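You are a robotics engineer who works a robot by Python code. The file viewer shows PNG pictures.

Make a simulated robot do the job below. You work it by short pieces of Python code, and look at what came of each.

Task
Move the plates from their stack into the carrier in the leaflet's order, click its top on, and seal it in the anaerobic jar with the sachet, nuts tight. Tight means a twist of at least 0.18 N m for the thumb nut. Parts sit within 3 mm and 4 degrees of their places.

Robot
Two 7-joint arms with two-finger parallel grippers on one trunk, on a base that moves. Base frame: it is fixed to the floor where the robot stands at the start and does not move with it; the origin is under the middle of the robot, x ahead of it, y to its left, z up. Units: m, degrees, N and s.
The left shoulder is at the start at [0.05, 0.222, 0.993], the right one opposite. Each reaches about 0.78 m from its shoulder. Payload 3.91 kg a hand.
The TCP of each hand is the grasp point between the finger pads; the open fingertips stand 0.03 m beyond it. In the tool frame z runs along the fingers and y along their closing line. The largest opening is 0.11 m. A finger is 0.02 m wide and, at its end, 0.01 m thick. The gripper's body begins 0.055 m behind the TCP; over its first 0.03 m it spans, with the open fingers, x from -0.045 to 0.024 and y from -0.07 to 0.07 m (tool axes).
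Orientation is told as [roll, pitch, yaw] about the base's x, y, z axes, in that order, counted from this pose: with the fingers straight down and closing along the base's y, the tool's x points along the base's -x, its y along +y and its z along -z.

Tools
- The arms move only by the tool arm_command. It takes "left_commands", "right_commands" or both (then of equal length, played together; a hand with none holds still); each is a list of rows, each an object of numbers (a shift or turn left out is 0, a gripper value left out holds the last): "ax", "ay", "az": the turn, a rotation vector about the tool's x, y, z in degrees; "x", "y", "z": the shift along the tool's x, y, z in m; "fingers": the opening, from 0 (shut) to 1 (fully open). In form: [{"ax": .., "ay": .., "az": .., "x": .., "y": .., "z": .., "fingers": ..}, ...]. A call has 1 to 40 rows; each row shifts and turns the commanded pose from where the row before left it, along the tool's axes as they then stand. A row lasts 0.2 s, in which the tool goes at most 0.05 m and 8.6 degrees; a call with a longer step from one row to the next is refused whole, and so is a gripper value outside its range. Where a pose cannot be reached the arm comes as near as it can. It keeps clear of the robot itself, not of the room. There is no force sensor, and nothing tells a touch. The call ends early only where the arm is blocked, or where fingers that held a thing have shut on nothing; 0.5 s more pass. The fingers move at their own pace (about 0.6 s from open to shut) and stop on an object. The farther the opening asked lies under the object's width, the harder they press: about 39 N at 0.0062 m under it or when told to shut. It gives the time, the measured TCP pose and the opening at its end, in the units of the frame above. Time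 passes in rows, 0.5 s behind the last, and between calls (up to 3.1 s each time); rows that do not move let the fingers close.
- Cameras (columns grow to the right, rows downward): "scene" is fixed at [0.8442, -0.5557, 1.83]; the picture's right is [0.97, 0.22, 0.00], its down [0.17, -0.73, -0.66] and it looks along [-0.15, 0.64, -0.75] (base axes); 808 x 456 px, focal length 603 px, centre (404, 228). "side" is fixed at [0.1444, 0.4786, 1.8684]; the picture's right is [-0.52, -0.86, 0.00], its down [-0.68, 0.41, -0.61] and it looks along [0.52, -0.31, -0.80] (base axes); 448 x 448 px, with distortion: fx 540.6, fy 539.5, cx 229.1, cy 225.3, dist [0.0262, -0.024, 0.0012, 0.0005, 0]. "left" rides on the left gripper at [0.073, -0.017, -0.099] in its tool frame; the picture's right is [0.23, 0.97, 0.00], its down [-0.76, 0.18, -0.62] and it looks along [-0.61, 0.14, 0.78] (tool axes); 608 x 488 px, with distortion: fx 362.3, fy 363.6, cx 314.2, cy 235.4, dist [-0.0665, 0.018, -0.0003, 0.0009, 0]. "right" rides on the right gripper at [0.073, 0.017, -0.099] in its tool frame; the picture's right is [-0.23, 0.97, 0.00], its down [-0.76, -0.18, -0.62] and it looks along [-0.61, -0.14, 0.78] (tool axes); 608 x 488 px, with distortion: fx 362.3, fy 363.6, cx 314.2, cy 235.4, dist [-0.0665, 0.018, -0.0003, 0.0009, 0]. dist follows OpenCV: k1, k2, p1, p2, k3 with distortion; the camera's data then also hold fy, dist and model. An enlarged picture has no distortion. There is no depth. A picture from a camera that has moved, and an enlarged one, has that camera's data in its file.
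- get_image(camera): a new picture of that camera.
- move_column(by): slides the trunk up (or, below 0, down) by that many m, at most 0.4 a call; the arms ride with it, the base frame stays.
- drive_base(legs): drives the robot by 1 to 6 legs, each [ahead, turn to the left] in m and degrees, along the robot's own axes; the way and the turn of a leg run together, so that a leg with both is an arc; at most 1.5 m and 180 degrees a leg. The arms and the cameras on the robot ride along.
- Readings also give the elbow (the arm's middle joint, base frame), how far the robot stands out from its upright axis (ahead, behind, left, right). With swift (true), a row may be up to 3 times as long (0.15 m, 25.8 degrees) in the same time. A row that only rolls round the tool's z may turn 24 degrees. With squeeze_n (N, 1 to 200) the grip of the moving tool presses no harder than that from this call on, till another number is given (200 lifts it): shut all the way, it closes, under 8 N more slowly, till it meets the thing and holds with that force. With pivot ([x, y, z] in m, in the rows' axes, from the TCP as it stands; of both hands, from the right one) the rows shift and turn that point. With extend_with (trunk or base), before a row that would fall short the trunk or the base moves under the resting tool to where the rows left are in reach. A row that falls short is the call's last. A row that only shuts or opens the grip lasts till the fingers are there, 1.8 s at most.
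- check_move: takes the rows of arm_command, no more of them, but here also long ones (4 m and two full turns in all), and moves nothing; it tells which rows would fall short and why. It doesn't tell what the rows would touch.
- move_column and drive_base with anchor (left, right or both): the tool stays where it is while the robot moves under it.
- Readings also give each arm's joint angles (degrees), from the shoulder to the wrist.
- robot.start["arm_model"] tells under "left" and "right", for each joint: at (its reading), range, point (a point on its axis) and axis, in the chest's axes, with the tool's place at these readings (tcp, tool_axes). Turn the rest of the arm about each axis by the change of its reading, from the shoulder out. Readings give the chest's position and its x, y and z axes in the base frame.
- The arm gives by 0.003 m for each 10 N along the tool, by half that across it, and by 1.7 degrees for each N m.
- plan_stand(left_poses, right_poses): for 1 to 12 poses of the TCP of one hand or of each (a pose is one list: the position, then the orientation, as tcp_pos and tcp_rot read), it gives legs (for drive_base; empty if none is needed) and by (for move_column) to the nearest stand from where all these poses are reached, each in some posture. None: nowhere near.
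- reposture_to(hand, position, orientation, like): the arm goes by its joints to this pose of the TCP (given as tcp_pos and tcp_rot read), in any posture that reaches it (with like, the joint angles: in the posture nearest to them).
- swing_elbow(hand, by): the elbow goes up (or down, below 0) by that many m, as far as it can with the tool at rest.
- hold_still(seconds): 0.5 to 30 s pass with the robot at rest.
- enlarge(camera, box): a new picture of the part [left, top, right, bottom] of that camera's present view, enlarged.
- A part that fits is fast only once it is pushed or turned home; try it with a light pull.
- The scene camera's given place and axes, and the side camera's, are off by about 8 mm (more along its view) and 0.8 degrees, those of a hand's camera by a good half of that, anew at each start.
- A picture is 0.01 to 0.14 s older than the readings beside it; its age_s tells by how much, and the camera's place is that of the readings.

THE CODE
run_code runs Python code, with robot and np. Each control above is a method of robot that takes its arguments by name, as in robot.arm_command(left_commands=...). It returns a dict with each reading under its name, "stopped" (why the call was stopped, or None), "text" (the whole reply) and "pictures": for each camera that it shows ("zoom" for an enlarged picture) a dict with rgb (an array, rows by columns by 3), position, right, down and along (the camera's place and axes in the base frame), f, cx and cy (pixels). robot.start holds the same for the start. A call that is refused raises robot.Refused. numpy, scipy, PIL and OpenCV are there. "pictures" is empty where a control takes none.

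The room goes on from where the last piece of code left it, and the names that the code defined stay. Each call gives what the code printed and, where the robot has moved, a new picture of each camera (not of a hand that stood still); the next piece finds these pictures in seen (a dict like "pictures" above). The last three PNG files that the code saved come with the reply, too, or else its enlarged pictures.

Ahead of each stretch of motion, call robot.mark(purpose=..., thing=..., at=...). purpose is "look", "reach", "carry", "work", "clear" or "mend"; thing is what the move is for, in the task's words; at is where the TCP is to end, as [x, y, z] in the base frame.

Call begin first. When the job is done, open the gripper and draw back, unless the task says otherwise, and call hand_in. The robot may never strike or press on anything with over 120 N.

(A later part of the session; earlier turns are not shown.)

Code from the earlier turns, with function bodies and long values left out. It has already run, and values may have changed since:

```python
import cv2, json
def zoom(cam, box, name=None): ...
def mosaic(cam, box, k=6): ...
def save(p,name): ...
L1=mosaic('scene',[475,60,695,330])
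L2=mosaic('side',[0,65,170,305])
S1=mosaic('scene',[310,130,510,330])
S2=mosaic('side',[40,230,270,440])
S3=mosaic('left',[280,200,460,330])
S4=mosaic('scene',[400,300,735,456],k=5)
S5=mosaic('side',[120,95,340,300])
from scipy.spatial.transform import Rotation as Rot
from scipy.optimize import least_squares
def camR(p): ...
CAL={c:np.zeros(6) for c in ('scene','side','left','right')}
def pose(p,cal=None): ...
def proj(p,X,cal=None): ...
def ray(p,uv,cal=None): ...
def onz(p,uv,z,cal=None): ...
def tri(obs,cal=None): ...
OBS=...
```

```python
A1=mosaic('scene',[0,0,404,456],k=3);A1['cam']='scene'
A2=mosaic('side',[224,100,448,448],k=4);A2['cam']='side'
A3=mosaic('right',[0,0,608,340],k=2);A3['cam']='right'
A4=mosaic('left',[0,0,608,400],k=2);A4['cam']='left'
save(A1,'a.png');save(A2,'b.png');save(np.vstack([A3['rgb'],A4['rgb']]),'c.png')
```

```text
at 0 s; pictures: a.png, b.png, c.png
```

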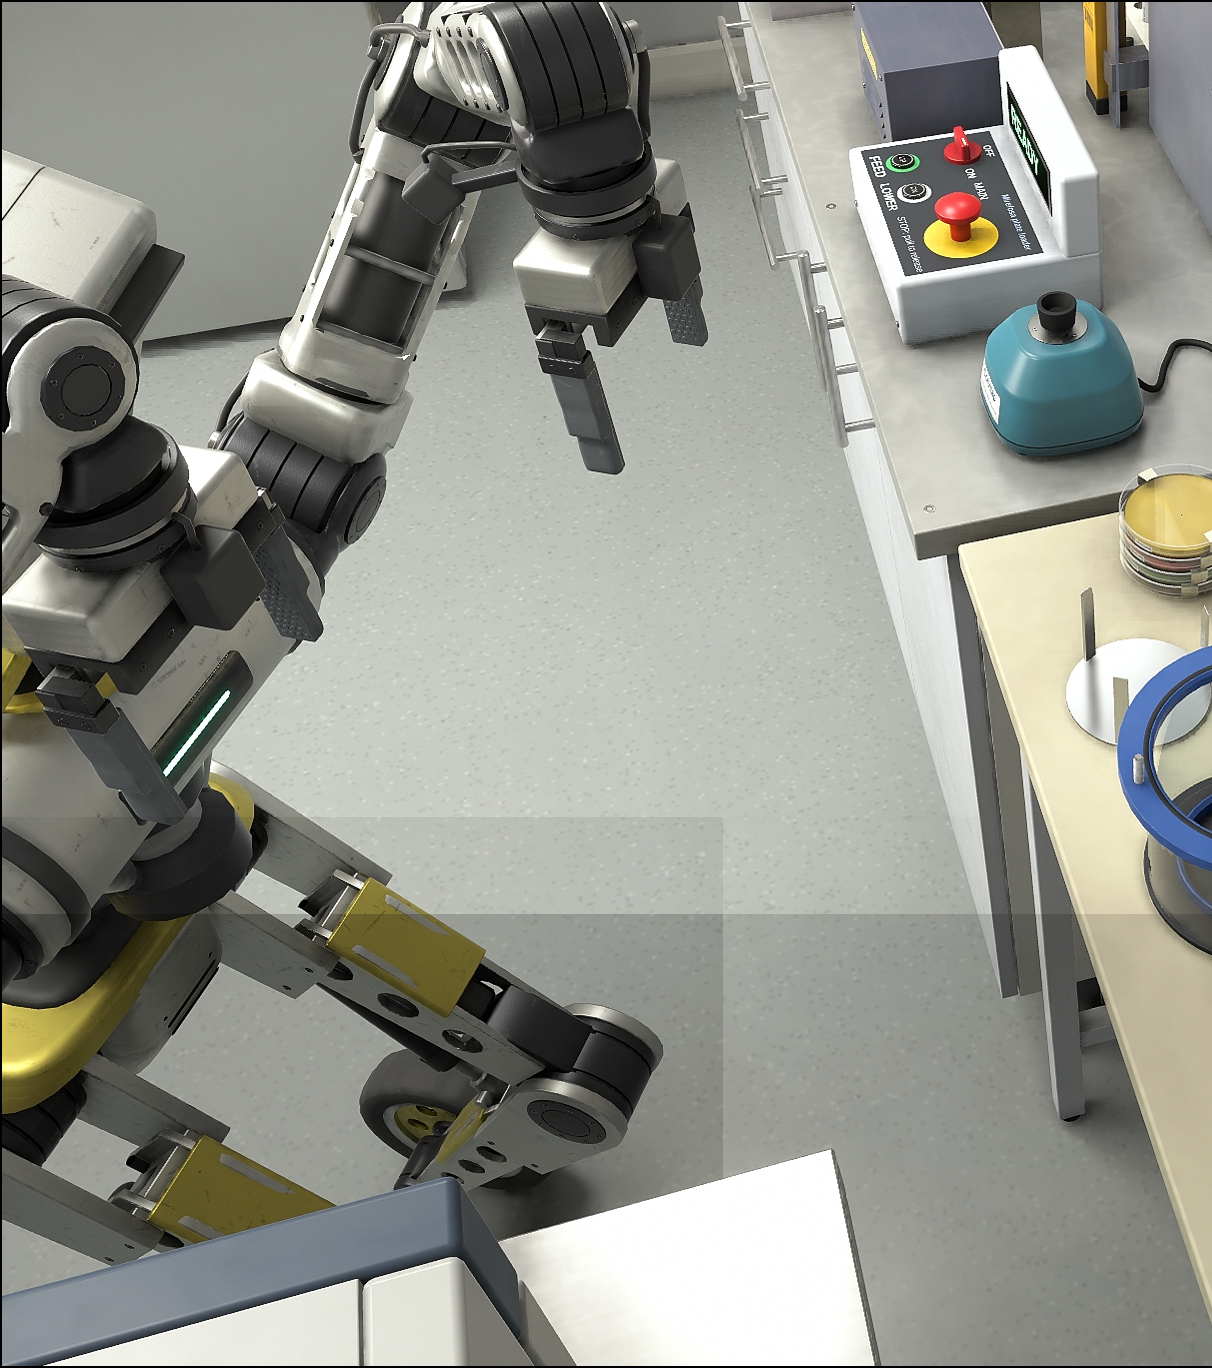

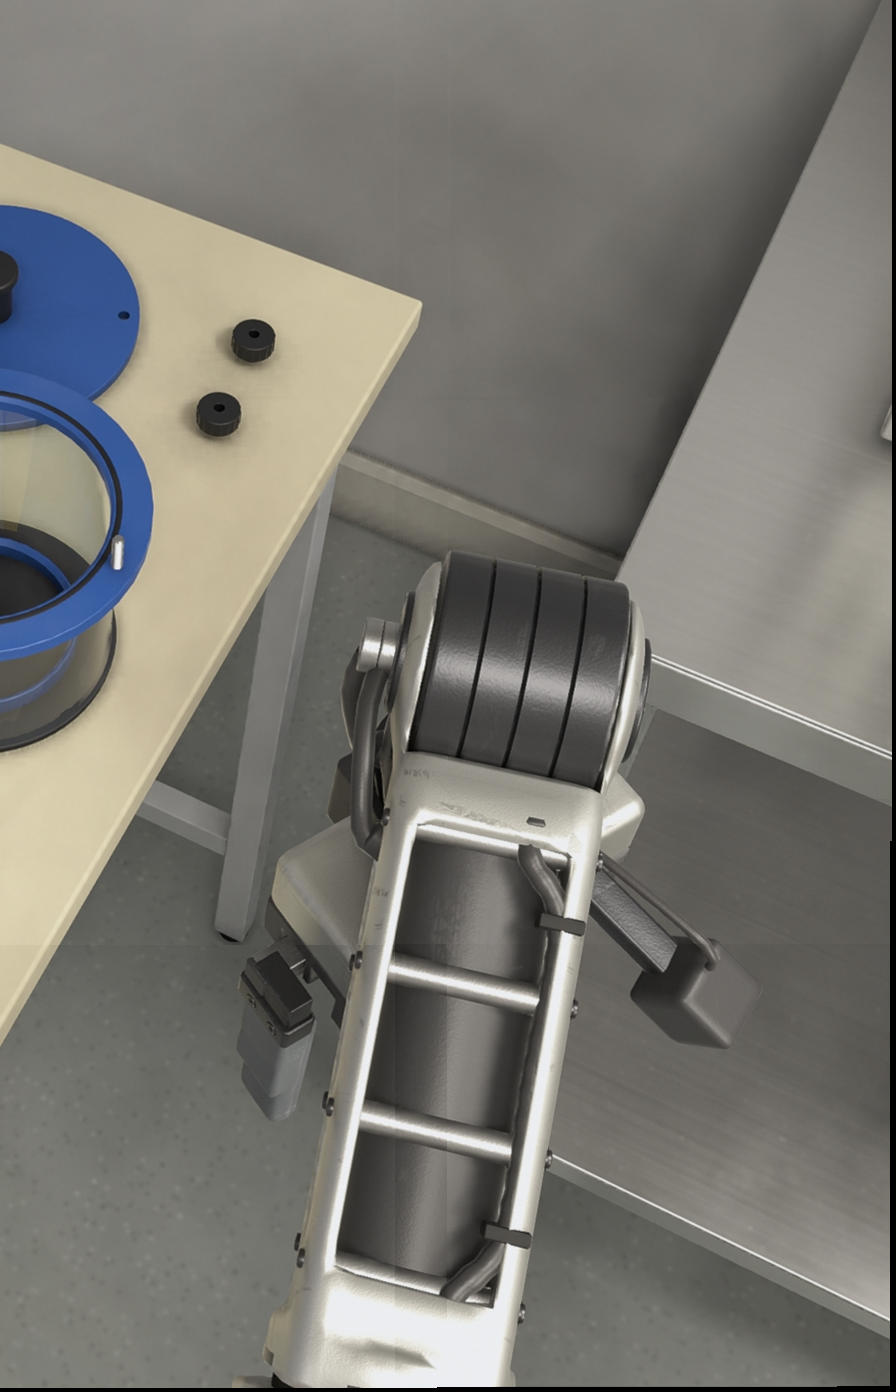

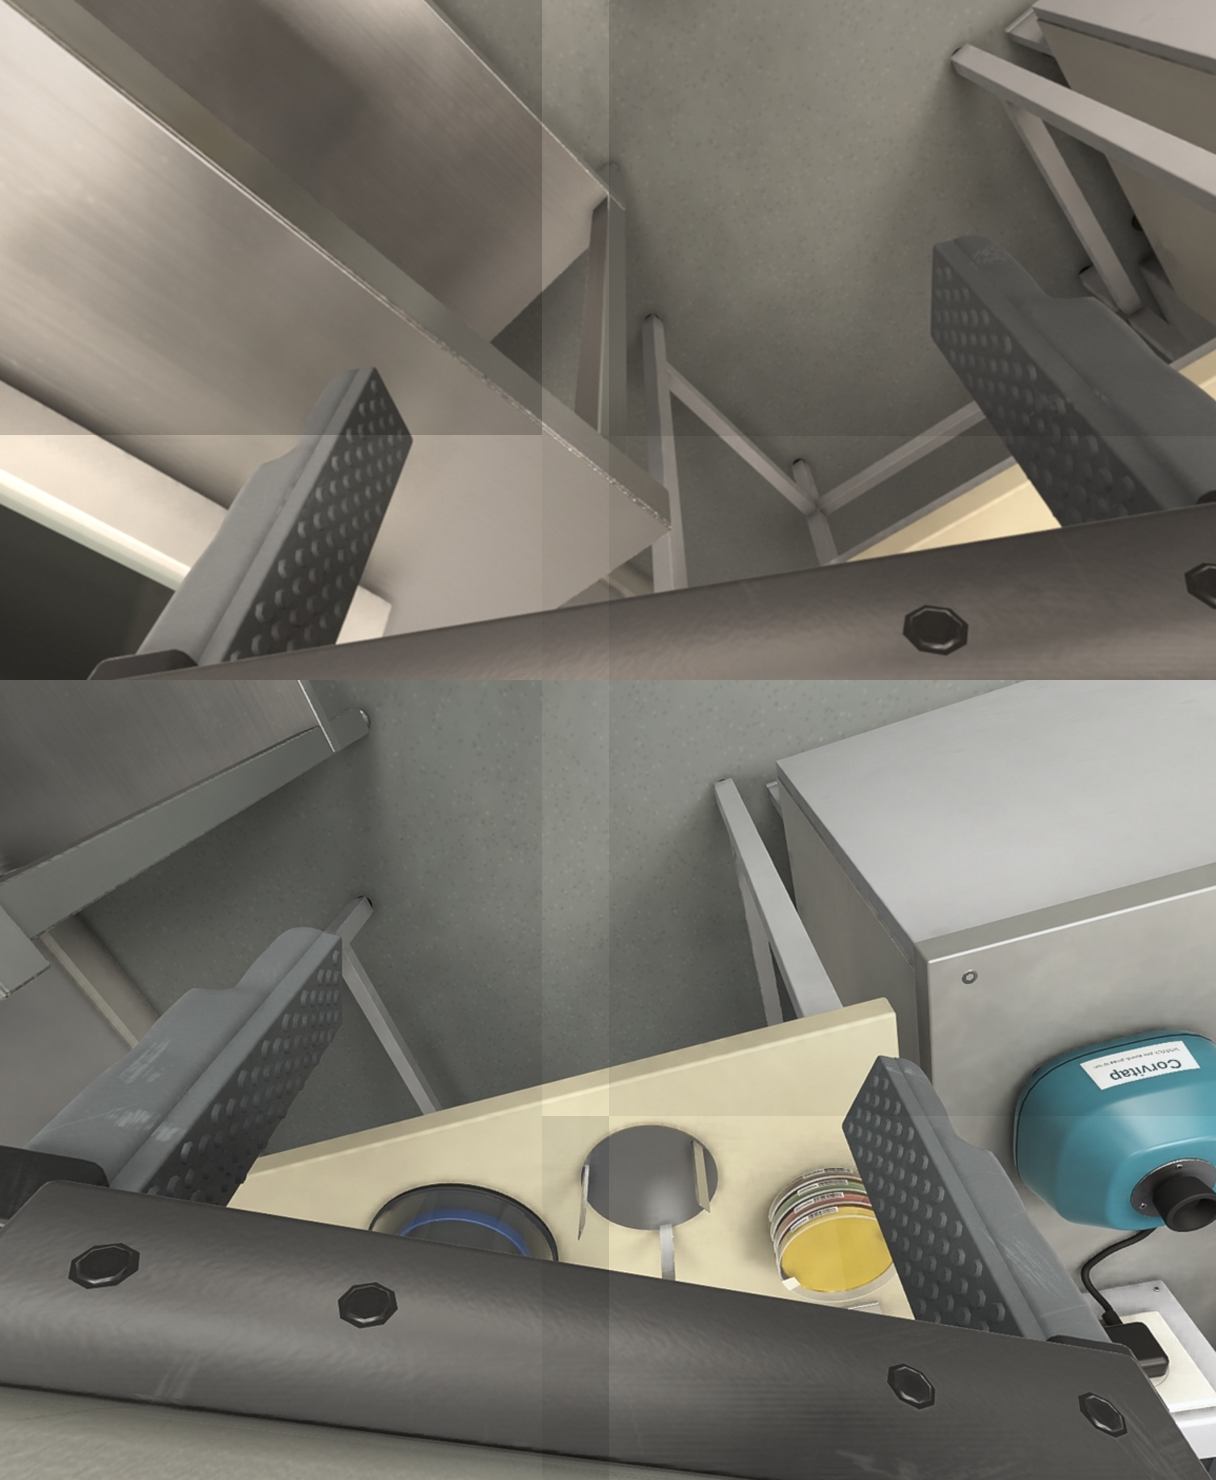

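```python
R0=np.diag([-1.,1,-1])
def rotm(rpy): return Rot.from_euler('xyz',rpy,degrees=True).as_matrix()@R0
def rpy_of(R): return Rot.from_matrix(R@R0.T).as_euler('xyz',degrees=True)
st=robot.start
def tcp(h,s=None):
    s=s or st
    return np.array(s[h+'_tcp_pos']),rotm(s[h+'_tcp_rot'])
tips=np.array([[.01,-.055,.03],[-.01,-.055,.03],[.01,.055,.03],[-.01,.055,.03]])
for h,A in (('left',A4),('right',A3)):
    p,R=tcp(h); W=p+tips@R.T
    print(h,proj(A,W)); print(proj(A1,W)); print(proj(A2,W))
    print('cam in tool',R.T@(A['position']-p), (R.T@camR(A)).T)
B1=mosaic('scene',[160,80,250,170]);B1['cam']='scene'
B2=mosaic('scene',[20,180,120,290]);B2['cam']='scene'
save(B1,'a.png');save(B2,'b.png')
```

```text
left [[349.6883 256.3345]
 [350.264  349.6317]
 [897.3898 373.2382]
 [856.7814 448.6555]]
[[632.0311 442.5679]
 [664.6012 447.7867]
 [709.2012 326.2765]
 [739.8813 330.8537]]
[[ 541.0241  947.8853]
 [ 506.2175  905.2597]
 [ 294.6517 1098.3985]
 [ 261.6359 1051.8061]]
cam in tool [ 0.073  -0.017  -0.0994] [[ 0.228   0.9737 -0.0015]
 [-0.7606  0.1771 -0.6245]
 [-0.6078  0.1436  0.781 ]]
right [[343.4322 373.8924]
 [385.6326 450.4382]
 [897.8374 255.4482]
 [897.9733 350.2017]]
[[199.413  786.0249]
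 [236.9294 793.4123]
 [323.6789 621.8171]
 [358.7483 628.1188]]
[[1272.7826  778.1279]
 [1230.4944  739.3258]
 [1069.4881  913.5004]
 [1028.0065  871.2678]]
cam in tool [ 0.0712  0.0189 -0.0978] [[-0.2267  0.974   0.0002]
 [-0.7625 -0.1773 -0.6223]
 [-0.606  -0.1412  0.7828]]
at 0 s; pictures: a.png, b.png
```

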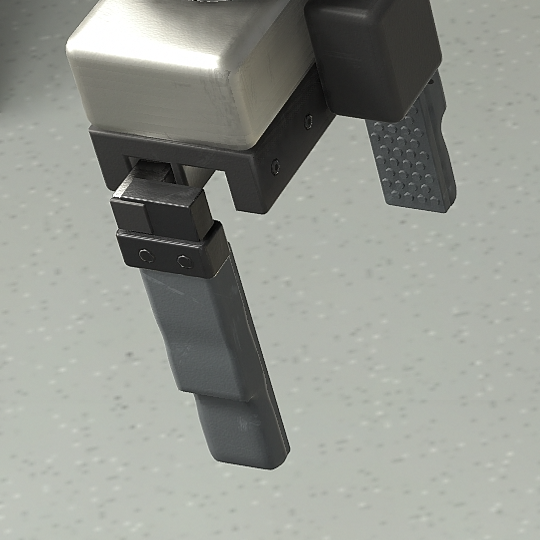

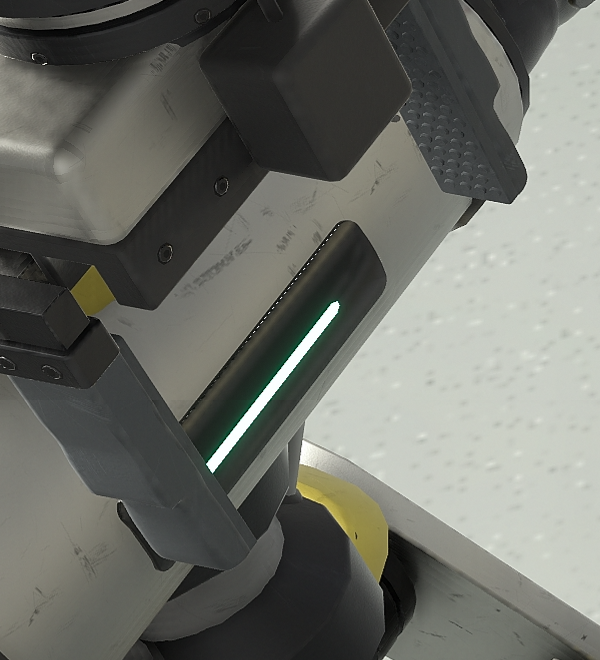

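```python
OBS.pop('leafTR',None)
OBS['tape2']=[(S1,(436,169)),(S2,(476,831))]
OBS['tabNL']=[(S1,(58,312)),(S2,(850,1193)),(A4,(895,330))]
OBS['steel']=[(A1,(833,1152)),(A3,(670,525)),(A4,(8,318))]
OBS['screw']=[(S1,(3,238)),(A4,(969,297))]
OBS['footL']=[(A1,(1072,1112)),(A3,(960,58)),(A4,(724,104))]
OBS['footR']=[(A2,(231,930)),(A3,(654,318)),(A4,(365,223))]
SIG={'tabNL':2,'steel':3,'footL':8,'footR':8,'postA':3,'postC':3,'postB':2,'tape2':2,'tape1':2}
KNOWN=[]
pl,Rl=tcp('left');pr,Rr=tcp('right')
WL=pl+tips@Rl.T; WR=pr+tips@Rr.T
KNOWN+=[(B1,(416,208),(WL[2]+WL[3])/2,3),(B2,(478,198),(WR[2]+WR[3])/2,4)]
KNOWN+=[(A4,(341.5,299),(WL[0]+WL[1])/2,5),(A4,(861.5,411.5),(WL[2]+WL[3])/2,5),(A3,(392.5,404),(WR[0]+WR[1])/2,8),(A3,(932.5,289),(WR[2]+WR[3])/2,8)]
names=list(OBS)
cams=['scene','side','left','right']
def unpack(x):
    return {c:x[6*i:6*i+6] for i,c in enumerate(cams)},{n:x[24+3*i:27+3*i] for i,n in enumerate(names)}
def res(x):
    cal,P=unpack(x); r=[]
    for c in cams:
        s=1 if c in('scene','side') else .6
        r+=list(cal[c]/(np.array([.006,.006,.01,.012,.012,.012])*s))
    for n in names:
        for p,uv in OBS[n]: r+=list((proj(p,P[n],cal)-uv)/SIG.get(n,1))
    for p,uv,X,s in KNOWN: r+=list((proj(p,X,cal)-uv)/s)
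    for g in (['nutA','nutB','nutC'],['hole1','hole2'],['stud1','stud2','stud3'],['tabNL','tabFR'],['leafR','leafL'],['postA','postB','postC']):
        for a in g[1:]: r.append((P[a][2]-P[g[0]][2])/.0003)
    return np.array(r)
x0=np.concatenate([np.zeros(24)]+[tri(OBS[n])[0] for n in names])
sol=least_squares(res,x0,x_scale=0.01)
cal,P=unpack(sol.x); print(sol.cost)
for c in cams: print(c,cal[c][:3]*1000,np.degrees(cal[c][3:])); CAL[c]=cal[c].copy()
for n in names: print(n,P[n],[np.round(proj(p,P[n])-uv,1) for p,uv in OBS[n]])
zt=P['tabNL'][2]
print('tabNR',onz(S5,(1255,485),zt))
zs=P['steel'][2]
print('steel edges',onz(A1,(500,1243),zs),onz(A1,(875,1366),zs),onz(A3,(0,10),zs),onz(A2,(880,0),zs))
print('counter',onz(A1,(918,540),P['screw'][2]),onz(A1,(745,0),P['screw'][2]))
print('machine base corner',onz(A3,(390,603),zs), 'wall',onz(A2,(330,520),0))
print('behind',onz(A1,(445,290),0),onz(A1,(140,345),0))
for z in (1.2,1.3,1.4,1.5): print(onz(A1,(458,1262),z),onz(A1,(452,1180),z))
```

```text
13.177545396024044
scene [ 1.8978 -0.6705 -3.3055] [ 0.5049  1.0717 -0.2022]
side [-1.6189  2.3641  1.8117] [ 0.4908  0.169  -0.0604]
left [ 2.6334  0.8276 -1.8603] [-0.1013 -0.0533 -0.1251]
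right [-5.3693  1.8947  1.2063] [-0.1564 -0.0242  0.027 ]
tabNL [0.4544 0.3911 0.8589] [array([-1. , -0.1]), array([-0.4, -0.2]), array([-0.3,  0.9])]
tabFR [1.3131 0.0653 0.859 ] [array([ 0.2, -0. ]), array([0.1, 0.3])]
nutA [ 0.7988 -0.0564  0.8779] [array([0.1, 0.1]), array([0. , 0.3])]
nutB [ 0.8367 -0.1084  0.878 ] [array([0.2, 0.1]), array([0.1, 0.4])]
nutC [0.8313 0.267  0.8778] [array([-0.6, -0.1]), array([-0.4, -0.7])]
hole1 [ 0.8985 -0.0537  0.8684] [array([-0. ,  0.1]), array([-0.1,  0.1])]
hole2 [1.0292 0.0086 0.8683] [array([ 0.2, -0.2]), array([0.3, 0. ])]
stud1 [0.6706 0.1032 1.0023] [array([0.1, 0.1]), array([-0. ,  0.2])]
stud2 [0.7421 0.2298 1.0022] [array([-0.4,  0.1]), array([-0.3, -0.4])]
stud3 [0.8162 0.1039 1.0023] [array([-0., -0.]), array([-0. , -0.1])]
leafR [1.033  0.1301 0.8646] [array([-1.,  0.]), array([-0.6, -1.3])]
leafL [0.8201 0.4912 0.8648] [array([-0.1,  0.9]), array([-0.5,  0.2])]
lidknob [0.9459 0.0154 0.9042] [array([ 0.3, -0.2]), array([0.3, 0.2])]
topknob [1.1842 0.1211 0.8982] [array([ 0., -0.]), array([0., 0.])]
hold1 [0.745  0.4541 0.8836] [array([ 0.5, -0.3]), array([0.4, 0.3])]
hold2 [0.7159 0.5045 0.8834] [array([ 1.4, -0.9]), array([1.1, 0.8])]
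postA [0.6272 0.2242 0.9315] [array([-0.7,  1.3]), array([0.4, 2.6]), array([-0.2,  2.5])]
postB [0.5831 0.2986 0.9315] [array([-0.4, -0. ]), array([-0.5, -0.8]), array([ 0.1, -0.4])]
postC [0.6697 0.2994 0.9315] [array([-1.1,  1.2]), array([-1.3, -0.3])]
tape1 [0.6554 0.3892 0.915 ] [array([-0.7, -0.2]), array([-0.8, -1.6]), array([ 0.1, -1. ])]
tape2 [0.5926 0.4433 0.9156] [array([-0.4,  0.2]), array([-0.3, -0.2])]
steel [ 0.55   -0.1279  0.8935] [array([ 1. , -0.1]), array([0.6, 0.6]), array([-0.5, -1.4])]
screw [0.4219 0.424  0.861 ] [array([-0.1,  0.1]), array([0.2, 0.2])]
footL [ 0.5089  0.3845 -0.0023] [array([-1. ,  1.5]), array([ 2.2, -1.5]), array([-1.2,  2.2])]
footR [ 0.8345 -0.174   0.0075] [array([-0.2,  2.1]), array([-0.3,  2. ]), array([-1.6,  1.3])]
tabNR [ 0.8175 -0.2259  0.8589]
steel edges [ 0.393  -0.2189  0.8935] [ 0.613  -0.2377  0.8935] [ 0.1709 -0.3604  0.8935] [ 0.8593 -0.6522  0.8935]
counter [0.4229 0.3882 0.861 ] [-0.0261  1.1449  0.861 ]
machine base corner [ 0.5813 -0.3609  0.8935] wall [ 1.1866 -0.5474  0.    ]
behind [-0.9085  1.6164  0.    ] [-1.3078  1.3681  0.    ]
[ 0.5295 -0.3392  1.2   ] [ 0.5119 -0.3104  1.2   ]
[ 0.5796 -0.3736  1.3   ] [ 0.5648 -0.3493  1.3   ]
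[ 0.6297 -0.408   1.4   ] [ 0.6176 -0.3883  1.4   ]
[ 0.6797 -0.4424  1.5   ] [ 0.6705 -0.4272  1.5   ]
at 0 s; pictures: none, as the robot has not moved
```

```python
def sym(uvl,uvr):
    f=lambda x: np.concatenate([proj(A1,x)-uvl,proj(A1,x*[1,-1,1])-uvr])
    s=least_squares(f,np.array([0.1,.1,.5])); return s.x,s.fun
o=sym((372,878),(150,1215)); i=sym((330,945),(203,1135)); print(o,i)
def ony(p,uv,y):
    o,d=ray(p,uv); return o+d*(y-o[1])/d[1]
for y in (i[0][1],o[0][1]):
    print(y,'knee inner c',ony(A1,(565,1120),y),'front',ony(A1,(630,1125),y),'outer front',ony(A1,(663,1050),y),'hub',ony(A1,(430,1135),y))
for z in (0.06,0.08,0.1): print(onz(A1,(430,1135),z),onz(A1,(360,1110),z))
TA=np.arctan2(0.3631,0.617); print(np.degrees(TA))
U=np.array([np.cos(TA),np.sin(TA),0]);V=np.array([-np.sin(TA),np.cos(TA),0]);Z=np.array([0,0,1.])
def uv_(p): p=np.asarray(p); return np.array([p[:2]@U[:2],p[:2]@V[:2]])
def show(r): print({k:v for k,v in r.items() if k not in('pictures','text')})
for kw in (dict(right_poses=[[1.184,.121,.90,0,0,30]]),
           dict(right_poses=[[1.184,.121,.90,0,-30,15]]),
           dict(right_poses=[[1.184,.121,.90,0,-45,15]]),
           dict(right_poses=[[.946,.015,.90,0,0,30],[.743,.146,1.1,0,0,30]]),
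           dict(left_poses=[[.624,.416,.9,0,0,30],[.627,.274,.9,0,0,30],[.745,.488,.93,0,0,30],[.80,.18,1.05,0,0,30]])):
    try: print(robot.plan_stand(**kw)['text'])
    except Exception as e: print('ERR',e)
```

```text
(array([0.0037, 0.1514, 0.6063]), array([-1.0352, -0.6735,  0.8975,  0.5839])) (array([0.0027, 0.0862, 0.6034]), array([-1.277 , -0.8301,  1.1777,  0.7655]))
0.08615131238608467 knee inner c [0.1439 0.0862 0.373 ] front [0.2098 0.0862 0.3914] outer front [0.2745 0.0862 0.5431] hub [-0.0178  0.0862  0.277 ]
0.1514358880560045 knee inner c [0.0725 0.1514 0.2248] front [0.1451 0.1514 0.245 ] outer front [0.2164 0.1514 0.4121] hub [-0.1056  0.1514  0.119 ]
[-0.1383  0.1758  0.06  ] [-0.2258  0.1861  0.06  ]
[-0.1272  0.1676  0.08  ] [-0.2137  0.1777  0.08  ]
[-0.1161  0.1593  0.1   ] [-0.2016  0.1694  0.1   ]
30.476500911159583
legs: None
by: None
legs: None
by: None
legs: [[0.0, 14.0], [0.3092, 0.0], [0.0, 46.0]]
by: 0.0
legs: [[0.0, 14.0], [0.3092, 0.0], [0.0, 46.0]]
by: 0.0
legs: [[0.0, 14.0], [0.3092, 0.0], [0.0, -14.0]]
by: 0.2
at 0 s; pictures: scene, side
```

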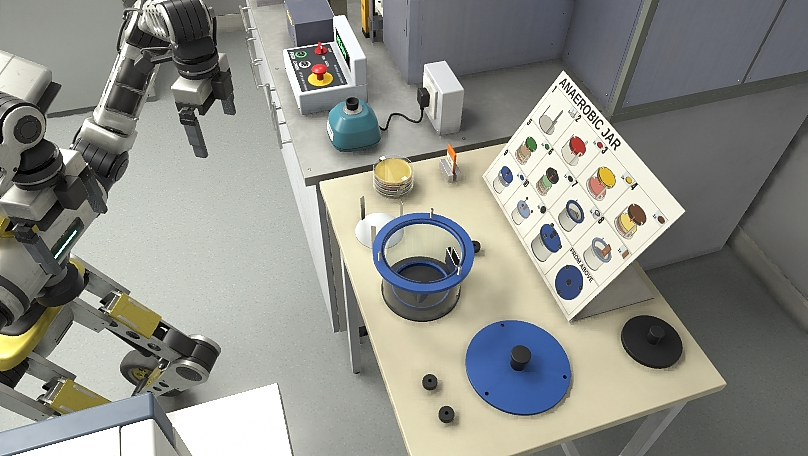

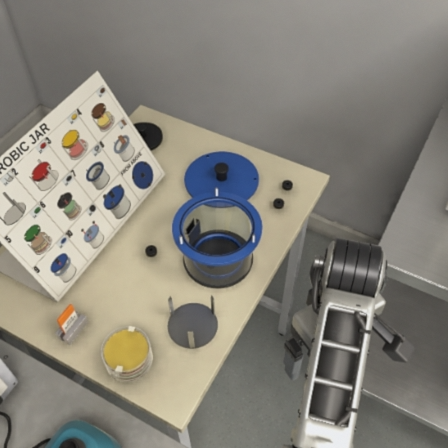

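```python
AM=robot.start['arm_model']
def fk(h,q):
    m=AM[h]; R=np.eye(3); t=np.zeros(3); pts=[]
    for i in range(7):
        p=np.array(m['point'][i]); a=np.array(m['axis'][i]); a=a/np.linalg.norm(a)
        pts.append(R@p+t)
        Ri=Rot.from_rotvec(a*np.radians(q[i]-m['at'][i])).as_matrix()
        t=t+R@(p-Ri@p); R=R@Ri
    T=np.array(m['tool_axes']).T
    return R@np.array(m['tcp'])+t, R@T, np.array(pts)
def Rz(d): return Rot.from_euler('z',d,degrees=True).as_matrix()
def ik(h,p,R,chest,head,q0,w=0.0003):
    C=Rz(head); pc=C.T@(np.array(p)-chest); Rc=C.T@R
    lo,hi=np.array(AM[h]['range']).T
    q0=np.clip(q0,lo+.1,hi-.1)
    def f(q):
        a,b,_=fk(h,q)
        return np.concatenate([(a-pc)*10,Rot.from_matrix(b@Rc.T).as_rotvec()*2,w*np.radians(q-q0)*10])
    s=least_squares(f,q0,bounds=(lo,hi))
    a,b,pts=fk(h,s.x)
    return s.x,np.linalg.norm(a-pc),pts[3]
for y in (0.04,0.05,0.06): print('led',ony(B2,(335,305),y))
print('waist',ony(A1,(225,880),0),'pelvis',ony(A1,(195,1000),0),ony(A1,(50,1100),-.12),'head',ony(A1,(185,250),0.07))
print('shoulder', proj(A1,[0.05,0.222,0.993]), ony(A1,(365,505),0.222))
for u0 in (0.36,0.40):
  for zc in (1.15,1.2):
    ch=U*u0+V*-0.135+Z*zc; print('---',u0,zc)
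    qR=np.array([80,50,-70,90,-80,90,-60.]); qL=np.array([80,50,-70,90,100,-90,0.])
    for nm,h,p,o in [('stackL','left',[.624,.416,.93],[0,0,-29.5]),('carrL','left',[.627,.274,.895],[0,0,-29.5]),('stackR','right',[.624,.416,.895],[0,0,-29.5]),('carrR','right',[.627,.274,.895],[0,0,-29.5]),
        ('top30','right',[1.18,.12,.895],[0,30,200]),('top35','right',[1.18,.12,.895],[0,35,200]),('top40','right',[1.18,.12,.895],[0,40,200]),('topcarr','right',[.627,.274,.96],[0,30,300]),('topcarrup','right',[.627,.274,1.13],[0,30,300]),('topjarup','right',[.743,.146,1.13],[0,30,300]),('topjar','right',[.743,.146,.97],[0,30,300]),
        ('sach','left',[.745,.488,.94],[0,0,-59.5]),('sachjar','left',[.795,.176,1.08],[0,0,-59.5]),('lid','right',[.946,.015,.9],[0,0,-30]),('lidjar','right',[.743,.146,1.06],[0,0,-30]),
        ('nutA','right',[.8,-.056,.895],[0,0,-30]),('st1R','right',[.67,.103,1.04],[0,0,0]),('st1L','left',[.67,.103,1.04],[0,0,0]),('nutC','left',[.831,.267,.895],[0,0,30])]:
        q,e,el=ik(h,p,rotm(o),ch,30.5,qR if h=='right' else qL); print(nm,np.round(q),round(e*1000,1),np.round(el,2))
```

```text
led [0.1062 0.04   0.9848]
led [0.0938 0.05   0.9706]
led [0.0814 0.06   0.9563]
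waist [0.0618 0.     0.8271] pelvis [-0.0448  0.      0.6381] [-0.0539 -0.12    0.6938] head [0.2017 0.07   1.3042]
shoulder [299.8318 476.6589] [0.0925 0.222  0.9758]
--- 0.36 1.15
stackL [ 77.  49. -80. 116.  82. -93.   7.] 0.0 [ 0.26  0.43 -0.04]
carrL [ 73.  27. -87. 121.  75. -94.  32.] 0.0 [ 0.31  0.34 -0.08]
stackR [  80.  -20.  -91.   60. -100.   88.  -40.] 0.0 [ 0.32 -0.1  -0.05]
carrR [  75.    6.  -89.  104. -104.   93.  -22.] 0.0 [ 0.34 -0.23 -0.07]
top30 [ 81.  16. -87.   8. -94.  50.   3.] 4.4 [ 0.34 -0.28 -0.05]
top35 [  78.   23.  -81.   24. -107.   47.   14.] 0.0 [ 0.33 -0.32 -0.06]
top40 [  74.   28.  -75.   35. -119.   45.   23.] 0.0 [ 0.31 -0.35 -0.07]
topcarr [  67.   23.  -73.  121. -107.   77.    3.] 0.0 [ 0.31 -0.32 -0.11]
topcarrup [ 97.  21. -68. 114. -77.  80.   7.] 0.0 [ 0.33 -0.31  0.04]
topjarup [ 93.  52. -63. 118. -64.  87. -18.] 0.0 [ 0.25 -0.45  0.02]
topjar [ 70.  57. -71. 125. -85.  71. -25.] 0.0 [ 0.22 -0.46 -0.05]
sach [ 83.  32. -83.  77.  84. -92. -45.] 0.0 [ 0.31  0.37 -0.03]
sachjar [ 100.  -10.  -78.   66.   95. -103.  -12.] 0.0 [0.34 0.15 0.05]
lid [ 74.  60. -80.  93. -98.  87. -87.] 0.0 [ 0.21 -0.47 -0.04]
lidjar [ 94.  38. -74. 118. -78. 105. -37.] 0.0 [ 0.3  -0.39  0.02]
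nutA [  67.   84.  -82.  132. -101.   81.  -72.] 0.0 [ 0.1  -0.52 -0.02]
st1R [ 92.  39. -72. 136. -75. 102. -51.] 0.0 [ 0.29 -0.4   0.01]
st1L [ 99.  -8. -82.  99. 100. -96.  77.] 0.0 [0.34 0.16 0.05]
nutC [ 79.  -2. -86.  60.  78. -89.  62.] 0.0 [ 0.34  0.19 -0.05]
--- 0.36 1.2
stackL [ 72.  48. -84. 114.  76. -88.   6.] 0.0 [ 0.25  0.43 -0.07]
carrL [ 67.  27. -90. 117.  67. -90.  30.] 0.0 [ 0.3   0.34 -0.11]
stackR [  74.  -21.  -94.   56. -104.   83.  -42.] 0.0 [ 0.31 -0.1  -0.08]
carrR [  69.    6.  -92.  101. -111.   90.  -25.] 0.0 [ 0.33 -0.24 -0.11]
top30 [ 75.  15. -83.   8. -97.  44.   4.] 11.4 [ 0.33 -0.28 -0.07]
top35 [ 74.  15. -84.   8. -97.  40.   4.] 3.7 [ 0.33 -0.28 -0.08]
top40 [  72.   23.  -80.   23. -111.   37.   17.] 0.0 [ 0.32 -0.32 -0.09]
topcarr [  59.   23.  -75.  119. -114.   75.   -1.] 0.0 [ 0.29 -0.32 -0.14]
topcarrup [ 89.  22. -69. 118. -85.  79.   8.] 0.0 [ 0.33 -0.31 -0.  ]
topjarup [ 85.  55. -64. 122. -70.  82. -20.] 0.0 [ 0.24 -0.46 -0.01]
topjar [ 63.  57. -73. 124. -92.  66. -28.] 0.0 [ 0.21 -0.46 -0.07]
sach [ 79.  32. -86.  76.  81. -86. -46.] 0.0 [ 0.31  0.36 -0.05]
sachjar [ 94.  -8. -82.  70.  91. -99. -11.] 0.0 [0.34 0.16 0.03]
lid [  70.   59.  -83.   90. -101.   80.  -87.] 0.0 [ 0.21 -0.47 -0.06]
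lidjar [ 87.  39. -77. 120. -86. 101. -38.] 0.0 [ 0.29 -0.39 -0.01]
nutA [  62.   82.  -86.  128. -109.   74.  -71.] 0.0 [ 0.11 -0.51 -0.03]
st1R [ 84.  40. -77. 138. -86.  99. -52.] 0.0 [ 0.29 -0.4  -0.02]
st1L [ 90.  -8. -84. 101.  91. -96.  78.] 0.0 [0.34 0.16 0.  ]
nutC [ 74.  -4. -88.  57.  75. -84.  60.] 0.0 [ 0.33  0.18 -0.08]
--- 0.4 1.15
stackL [ 75.  52. -80. 126.  82. -94.  12.] 0.0 [ 0.24  0.44 -0.05]
carrL [ 71.  27. -87. 128.  73. -96.  40.] 0.0 [ 0.31  0.34 -0.09]
stackR [  79.  -18.  -91.   70. -101.   89.  -32.] 0.0 [ 0.32 -0.11 -0.05]
carrR [  74.    5.  -90.  111. -105.   95.  -15.] 0.0 [ 0.34 -0.23 -0.08]
top30 [  74.   34.  -74.   46. -116.   58.   24.] 0.0 [ 0.3  -0.37 -0.06]
top35 [  70.   37.  -69.   53. -124.   55.   29.] 0.0 [ 0.29 -0.39 -0.08]
top40 [  65.   39.  -63.   58. -132.   53.   32.] 0.0 [ 0.27 -0.39 -0.09]
topcarr [  64.   21.  -73.  128. -111.   81.   10.] 0.0 [ 0.31 -0.31 -0.12]
topcarrup [ 99.  21. -67. 121. -77.  78.  15.] 0.0 [ 0.33 -0.31  0.05]
topjarup [ 94.  56. -61. 126. -61.  85. -13.] 0.0 [ 0.23 -0.46  0.02]
topjar [ 69.  61. -71. 134. -87.  69. -20.] 0.0 [ 0.2  -0.47 -0.05]
sach [ 82.  38. -82.  90.  84. -93. -39.] 0.0 [ 0.29  0.39 -0.03]
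sachjar [ 100.   -8.  -78.   77.   97. -103.   -4.] 0.0 [0.34 0.16 0.05]
lid [ 72.  67. -79. 104. -98.  86. -83.] 0.0 [ 0.18 -0.49 -0.04]
lidjar [ 95.  39. -73. 126. -75. 104. -30.] 0.0 [ 0.29 -0.39  0.03]
nutA [  67.   91.  -84.  139. -103.   79.  -70.] 0.0 [ 0.06 -0.52 -0.  ]
st1R [ 94.  38. -71. 143. -71. 100. -42.] 0.0 [ 0.29 -0.39  0.02]
st1L [101. -10. -82. 104. 102. -93.  85.] 0.0 [0.33 0.15 0.06]
nutC [ 78.   2. -85.  74.  77. -90.  71.] 0.0 [ 0.34  0.21 -0.06]
--- 0.4 1.2
stackL [ 70.  52. -84. 123.  74. -89.  11.] 0.0 [ 0.24  0.44 -0.07]
carrL [ 64.  27. -91. 125.  64. -93.  37.] 0.0 [ 0.3   0.34 -0.12]
stackR [  73.  -19.  -94.   67. -106.   85.  -33.] 0.0 [ 0.31 -0.11 -0.08]
carrR [  67.    6.  -93.  108. -113.   92.  -17.] 0.0 [ 0.32 -0.23 -0.12]
top30 [  71.   31.  -76.   39. -115.   51.   22.] 0.0 [ 0.3  -0.36 -0.08]
top35 [  66.   34.  -70.   46. -124.   49.   28.] 0.0 [ 0.29 -0.37 -0.1 ]
top40 [  61.   35.  -63.   52. -134.   47.   32.] 0.0 [ 0.28 -0.38 -0.11]
topcarr [  55.   23.  -75.  126. -119.   78.    5.] 0.0 [ 0.28 -0.32 -0.16]
topcarrup [ 89.  21. -68. 125. -87.  79.  16.] 0.0 [ 0.34 -0.31  0.  ]
topjarup [ 86.  59. -64. 131. -68.  80. -15.] 0.0 [ 0.22 -0.47 -0.  ]
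topjar [ 62.  61. -74. 133. -95.  64. -23.] 0.0 [ 0.19 -0.47 -0.07]
sach [ 78.  38. -85.  89.  80. -87. -39.] 0.0 [ 0.29  0.39 -0.05]
sachjar [ 94.  -7. -81.  80.  93. -99.  -2.] 0.0 [0.34 0.17 0.02]
lid [  68.   65.  -83.  101. -102.   79.  -83.] 0.0 [ 0.18 -0.48 -0.05]
lidjar [ 88.  40. -76. 129. -84. 101. -30.] 0.0 [ 0.29 -0.4  -0.01]
nutA [  60.   88.  -89.  135. -112.   71.  -68.] 0.0 [ 0.08 -0.52 -0.02]
st1R [ 83.  38. -75. 144. -83. 101. -43.] 4.5 [ 0.3  -0.39 -0.03]
st1L [ 91. -10. -85. 106.  92. -95.  86.] 0.0 [0.34 0.15 0.01]
nutC [ 72.   1. -87.  70.  72. -87.  69.] 0.0 [ 0.33  0.21 -0.09]
at 0 s; pictures: none, as the robot has not moved
```

```python
from scipy.ndimage import map_coordinates, gaussian_filter
def circ(c,r,ang,ax=None):
    a=np.radians(np.asarray(ang,float)); e=np.stack([np.cos(a),np.sin(a),0*a],-1)
    if ax is not None: e=e@ax.T
    return np.asarray(c)+r*e
def sm(p):
    if 'sm' not in p: p['sm']=np.stack([gaussian_filter(p['rgb'][...,k].astype(np.float32),1.0) for k in range(3)])
    return p['sm']
def edge_search(p,q,n,w,thr):
    I=sm(p); s=np.arange(-w,w+.01,.25)
    pts=q[:,None,:]+n[:,None,:]*s[None,:,None]
    v=np.stack([map_coordinates(I[k],[pts[...,1],pts[...,0]],order=1,mode='nearest') for k in range(3)],-1)
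    g=np.linalg.norm(gaussian_filter(v,(0,1.5,0),order=(0,1,0),mode='nearest'),axis=-1)*4
    j=g.argmax(1); i=np.arange(len(q))
    H,W=I.shape[1:]
    out=pts[i,j]
    ok=(g[i,j]>thr)&(j>2)&(j<len(s)-3)&(out[:,0]>6)&(out[:,0]<W-6)&(out[:,1]>6)&(out[:,1]<H-6)
    return out[ok]
def edges(p,c,r,arcs=((0,360),),w=6,thr=3,step=3,ax=None):
    ang=np.concatenate([np.arange(a,b,step) for a,b in arcs])
    q=proj(p,circ(c,r,ang,ax)); t=proj(p,circ(c,r,ang+.1,ax))-q
    n=np.stack([t[:,1],-t[:,0]],-1); n/=np.linalg.norm(n,axis=1,keepdims=True)
    return edge_search(p,q,n,w,thr)
def cres(p,e,c,r,cal=None):
    # pixel distance of edge points from the projected horizontal circle
    X=onz(p,e,c[2],cal); ang=np.degrees(np.arctan2(X[:,1]-c[1],X[:,0]-c[0]))
    q=proj(p,circ(c,r,ang),cal); t=proj(p,circ(c,r,ang+.1),cal)-q
    n=np.stack([t[:,1],-t[:,0]],-1); n/=np.linalg.norm(n,axis=1,keepdims=True)
    return ((e-q)*n).sum(1)
def fitc(views,c,r,ws=(8,4,3),fixz=False,fixr=False,thr=3,quiet=False):
    x=np.array([*c,r],float); x00=x.copy()
    for w in ws:
        E=[edges(p,x[:3],x[3],a,w,thr) for p,a in views]
        def f(y):
            rr=[cres(p,e,y[:3],y[3]) for (p,a),e in zip(views,E) if len(e)]
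            return np.concatenate(rr+[[(y[2]-x00[2])*1e6*fixz,(y[3]-x00[3])*1e6*fixr]])
        s=least_squares(f,x,loss='soft_l1' if w==ws[0] else 'cauchy',f_scale=0.7,x_scale=.001); x=s.x
    if not quiet: print('c',x[:3],'r',round(x[3],5),'n',[len(e) for e in E],'med',round(np.median(abs(s.fun)),2))
    return x,E
def draw(p,curves=(),pts=(),box=None,k=1,base=None):
    im=(p['rgb'] if base is None else base)
    x0=y0=0
    if box is not None:
        x0,y0,x1,y1=[int(v) for v in box]; x0=max(x0,0);y0=max(y0,0); im=im[y0:y1,x0:x1]
    im=cv2.resize(im,None,fx=k,fy=k,interpolation=cv2.INTER_CUBIC).copy()
    T=lambda q:((np.asarray(q)-[x0,y0]+.5)*k-.5)
    for C in curves:
        cv2.polylines(im,[np.int32(T(proj(p,C))*16)],False,(255,0,0),1,cv2.LINE_AA,4)
    for e in pts:
        for q in T(e).reshape(-1,2): cv2.circle(im,(int(q[0]*16),int(q[1]*16)),20,(0,255,0),-1,cv2.LINE_AA,4)
    return im
FULL=np.arange(0,361,3)
CE={}
def addc(name,views,c,r,**kw):
    print(name,end=' ')
    x,E=fitc(views,c,r,**kw); CE[name]=dict(x=x,obs=[(p,e) for (p,a),e in zip(views,E) if len(e)]); return x
jc=(P['stud1']+P['stud2']+P['stud3'])/3
addc('lid',[(S4,[(0,170)]),(S5,[(-130,60)])],[.946,.0154,.8683],.0935)
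addc('flange',[(S1,[(10,190)]),(S5,[(-130,60)])],[jc[0],jc[1],.987],.0935,ws=(12,5,3))
addc('carr',[(S1,[(40,240)]),(S2,[(-110,60)]),(S3,[(-70,100)])],[.6267,.2741,.861],.051,ws=(12,5,3))
addc('plate',[(S1,[(20,190)]),(S2,[(-90,90)]),(S3,[(-60,50)])],[.624,.416,.915],.045,ws=(10,5,3))
addc('top',[(S4,[(30,200)]),(S5,[(-100,0)])],[1.184,.121,.869],.055,ws=(14,5,3))
addc('jarbase',[(S1,[(200,360)]),(S5,[(70,230)])],[jc[0],jc[1],.859],.079,ws=(12,5,3))
for i,(p,nm) in enumerate(((S1,'a'),(S2,'b'),(S5,'c'))):
    save(draw(p,[circ(v['x'][:3],v['x'][3],FULL) for v in CE.values()],[e for v in CE.values() for pp,e in v['obs'] if pp is p]),nm+'.png')
```

```text
lid c [0.9457 0.0153 0.8685] r 0.09317 n [57, 64] med 0.23
flange c [0.7429 0.1452 0.9812] r 0.09345 n [60, 62] med 0.25
carr c [0.6262 0.274  0.8629] r 0.05165 n [58, 50, 51] med 0.65
plate c [0.6232 0.4159 0.9154] r 0.04511 n [51, 52, 33] med 0.52
top c [1.1835 0.1204 0.8718] r 0.05328 n [56, 34] med 0.22
jarbase c [0.7428 0.1451 0.8603] r 0.07788 n [54, 54] med 0.22
at 0 s; pictures: a.png, b.png, c.png
```

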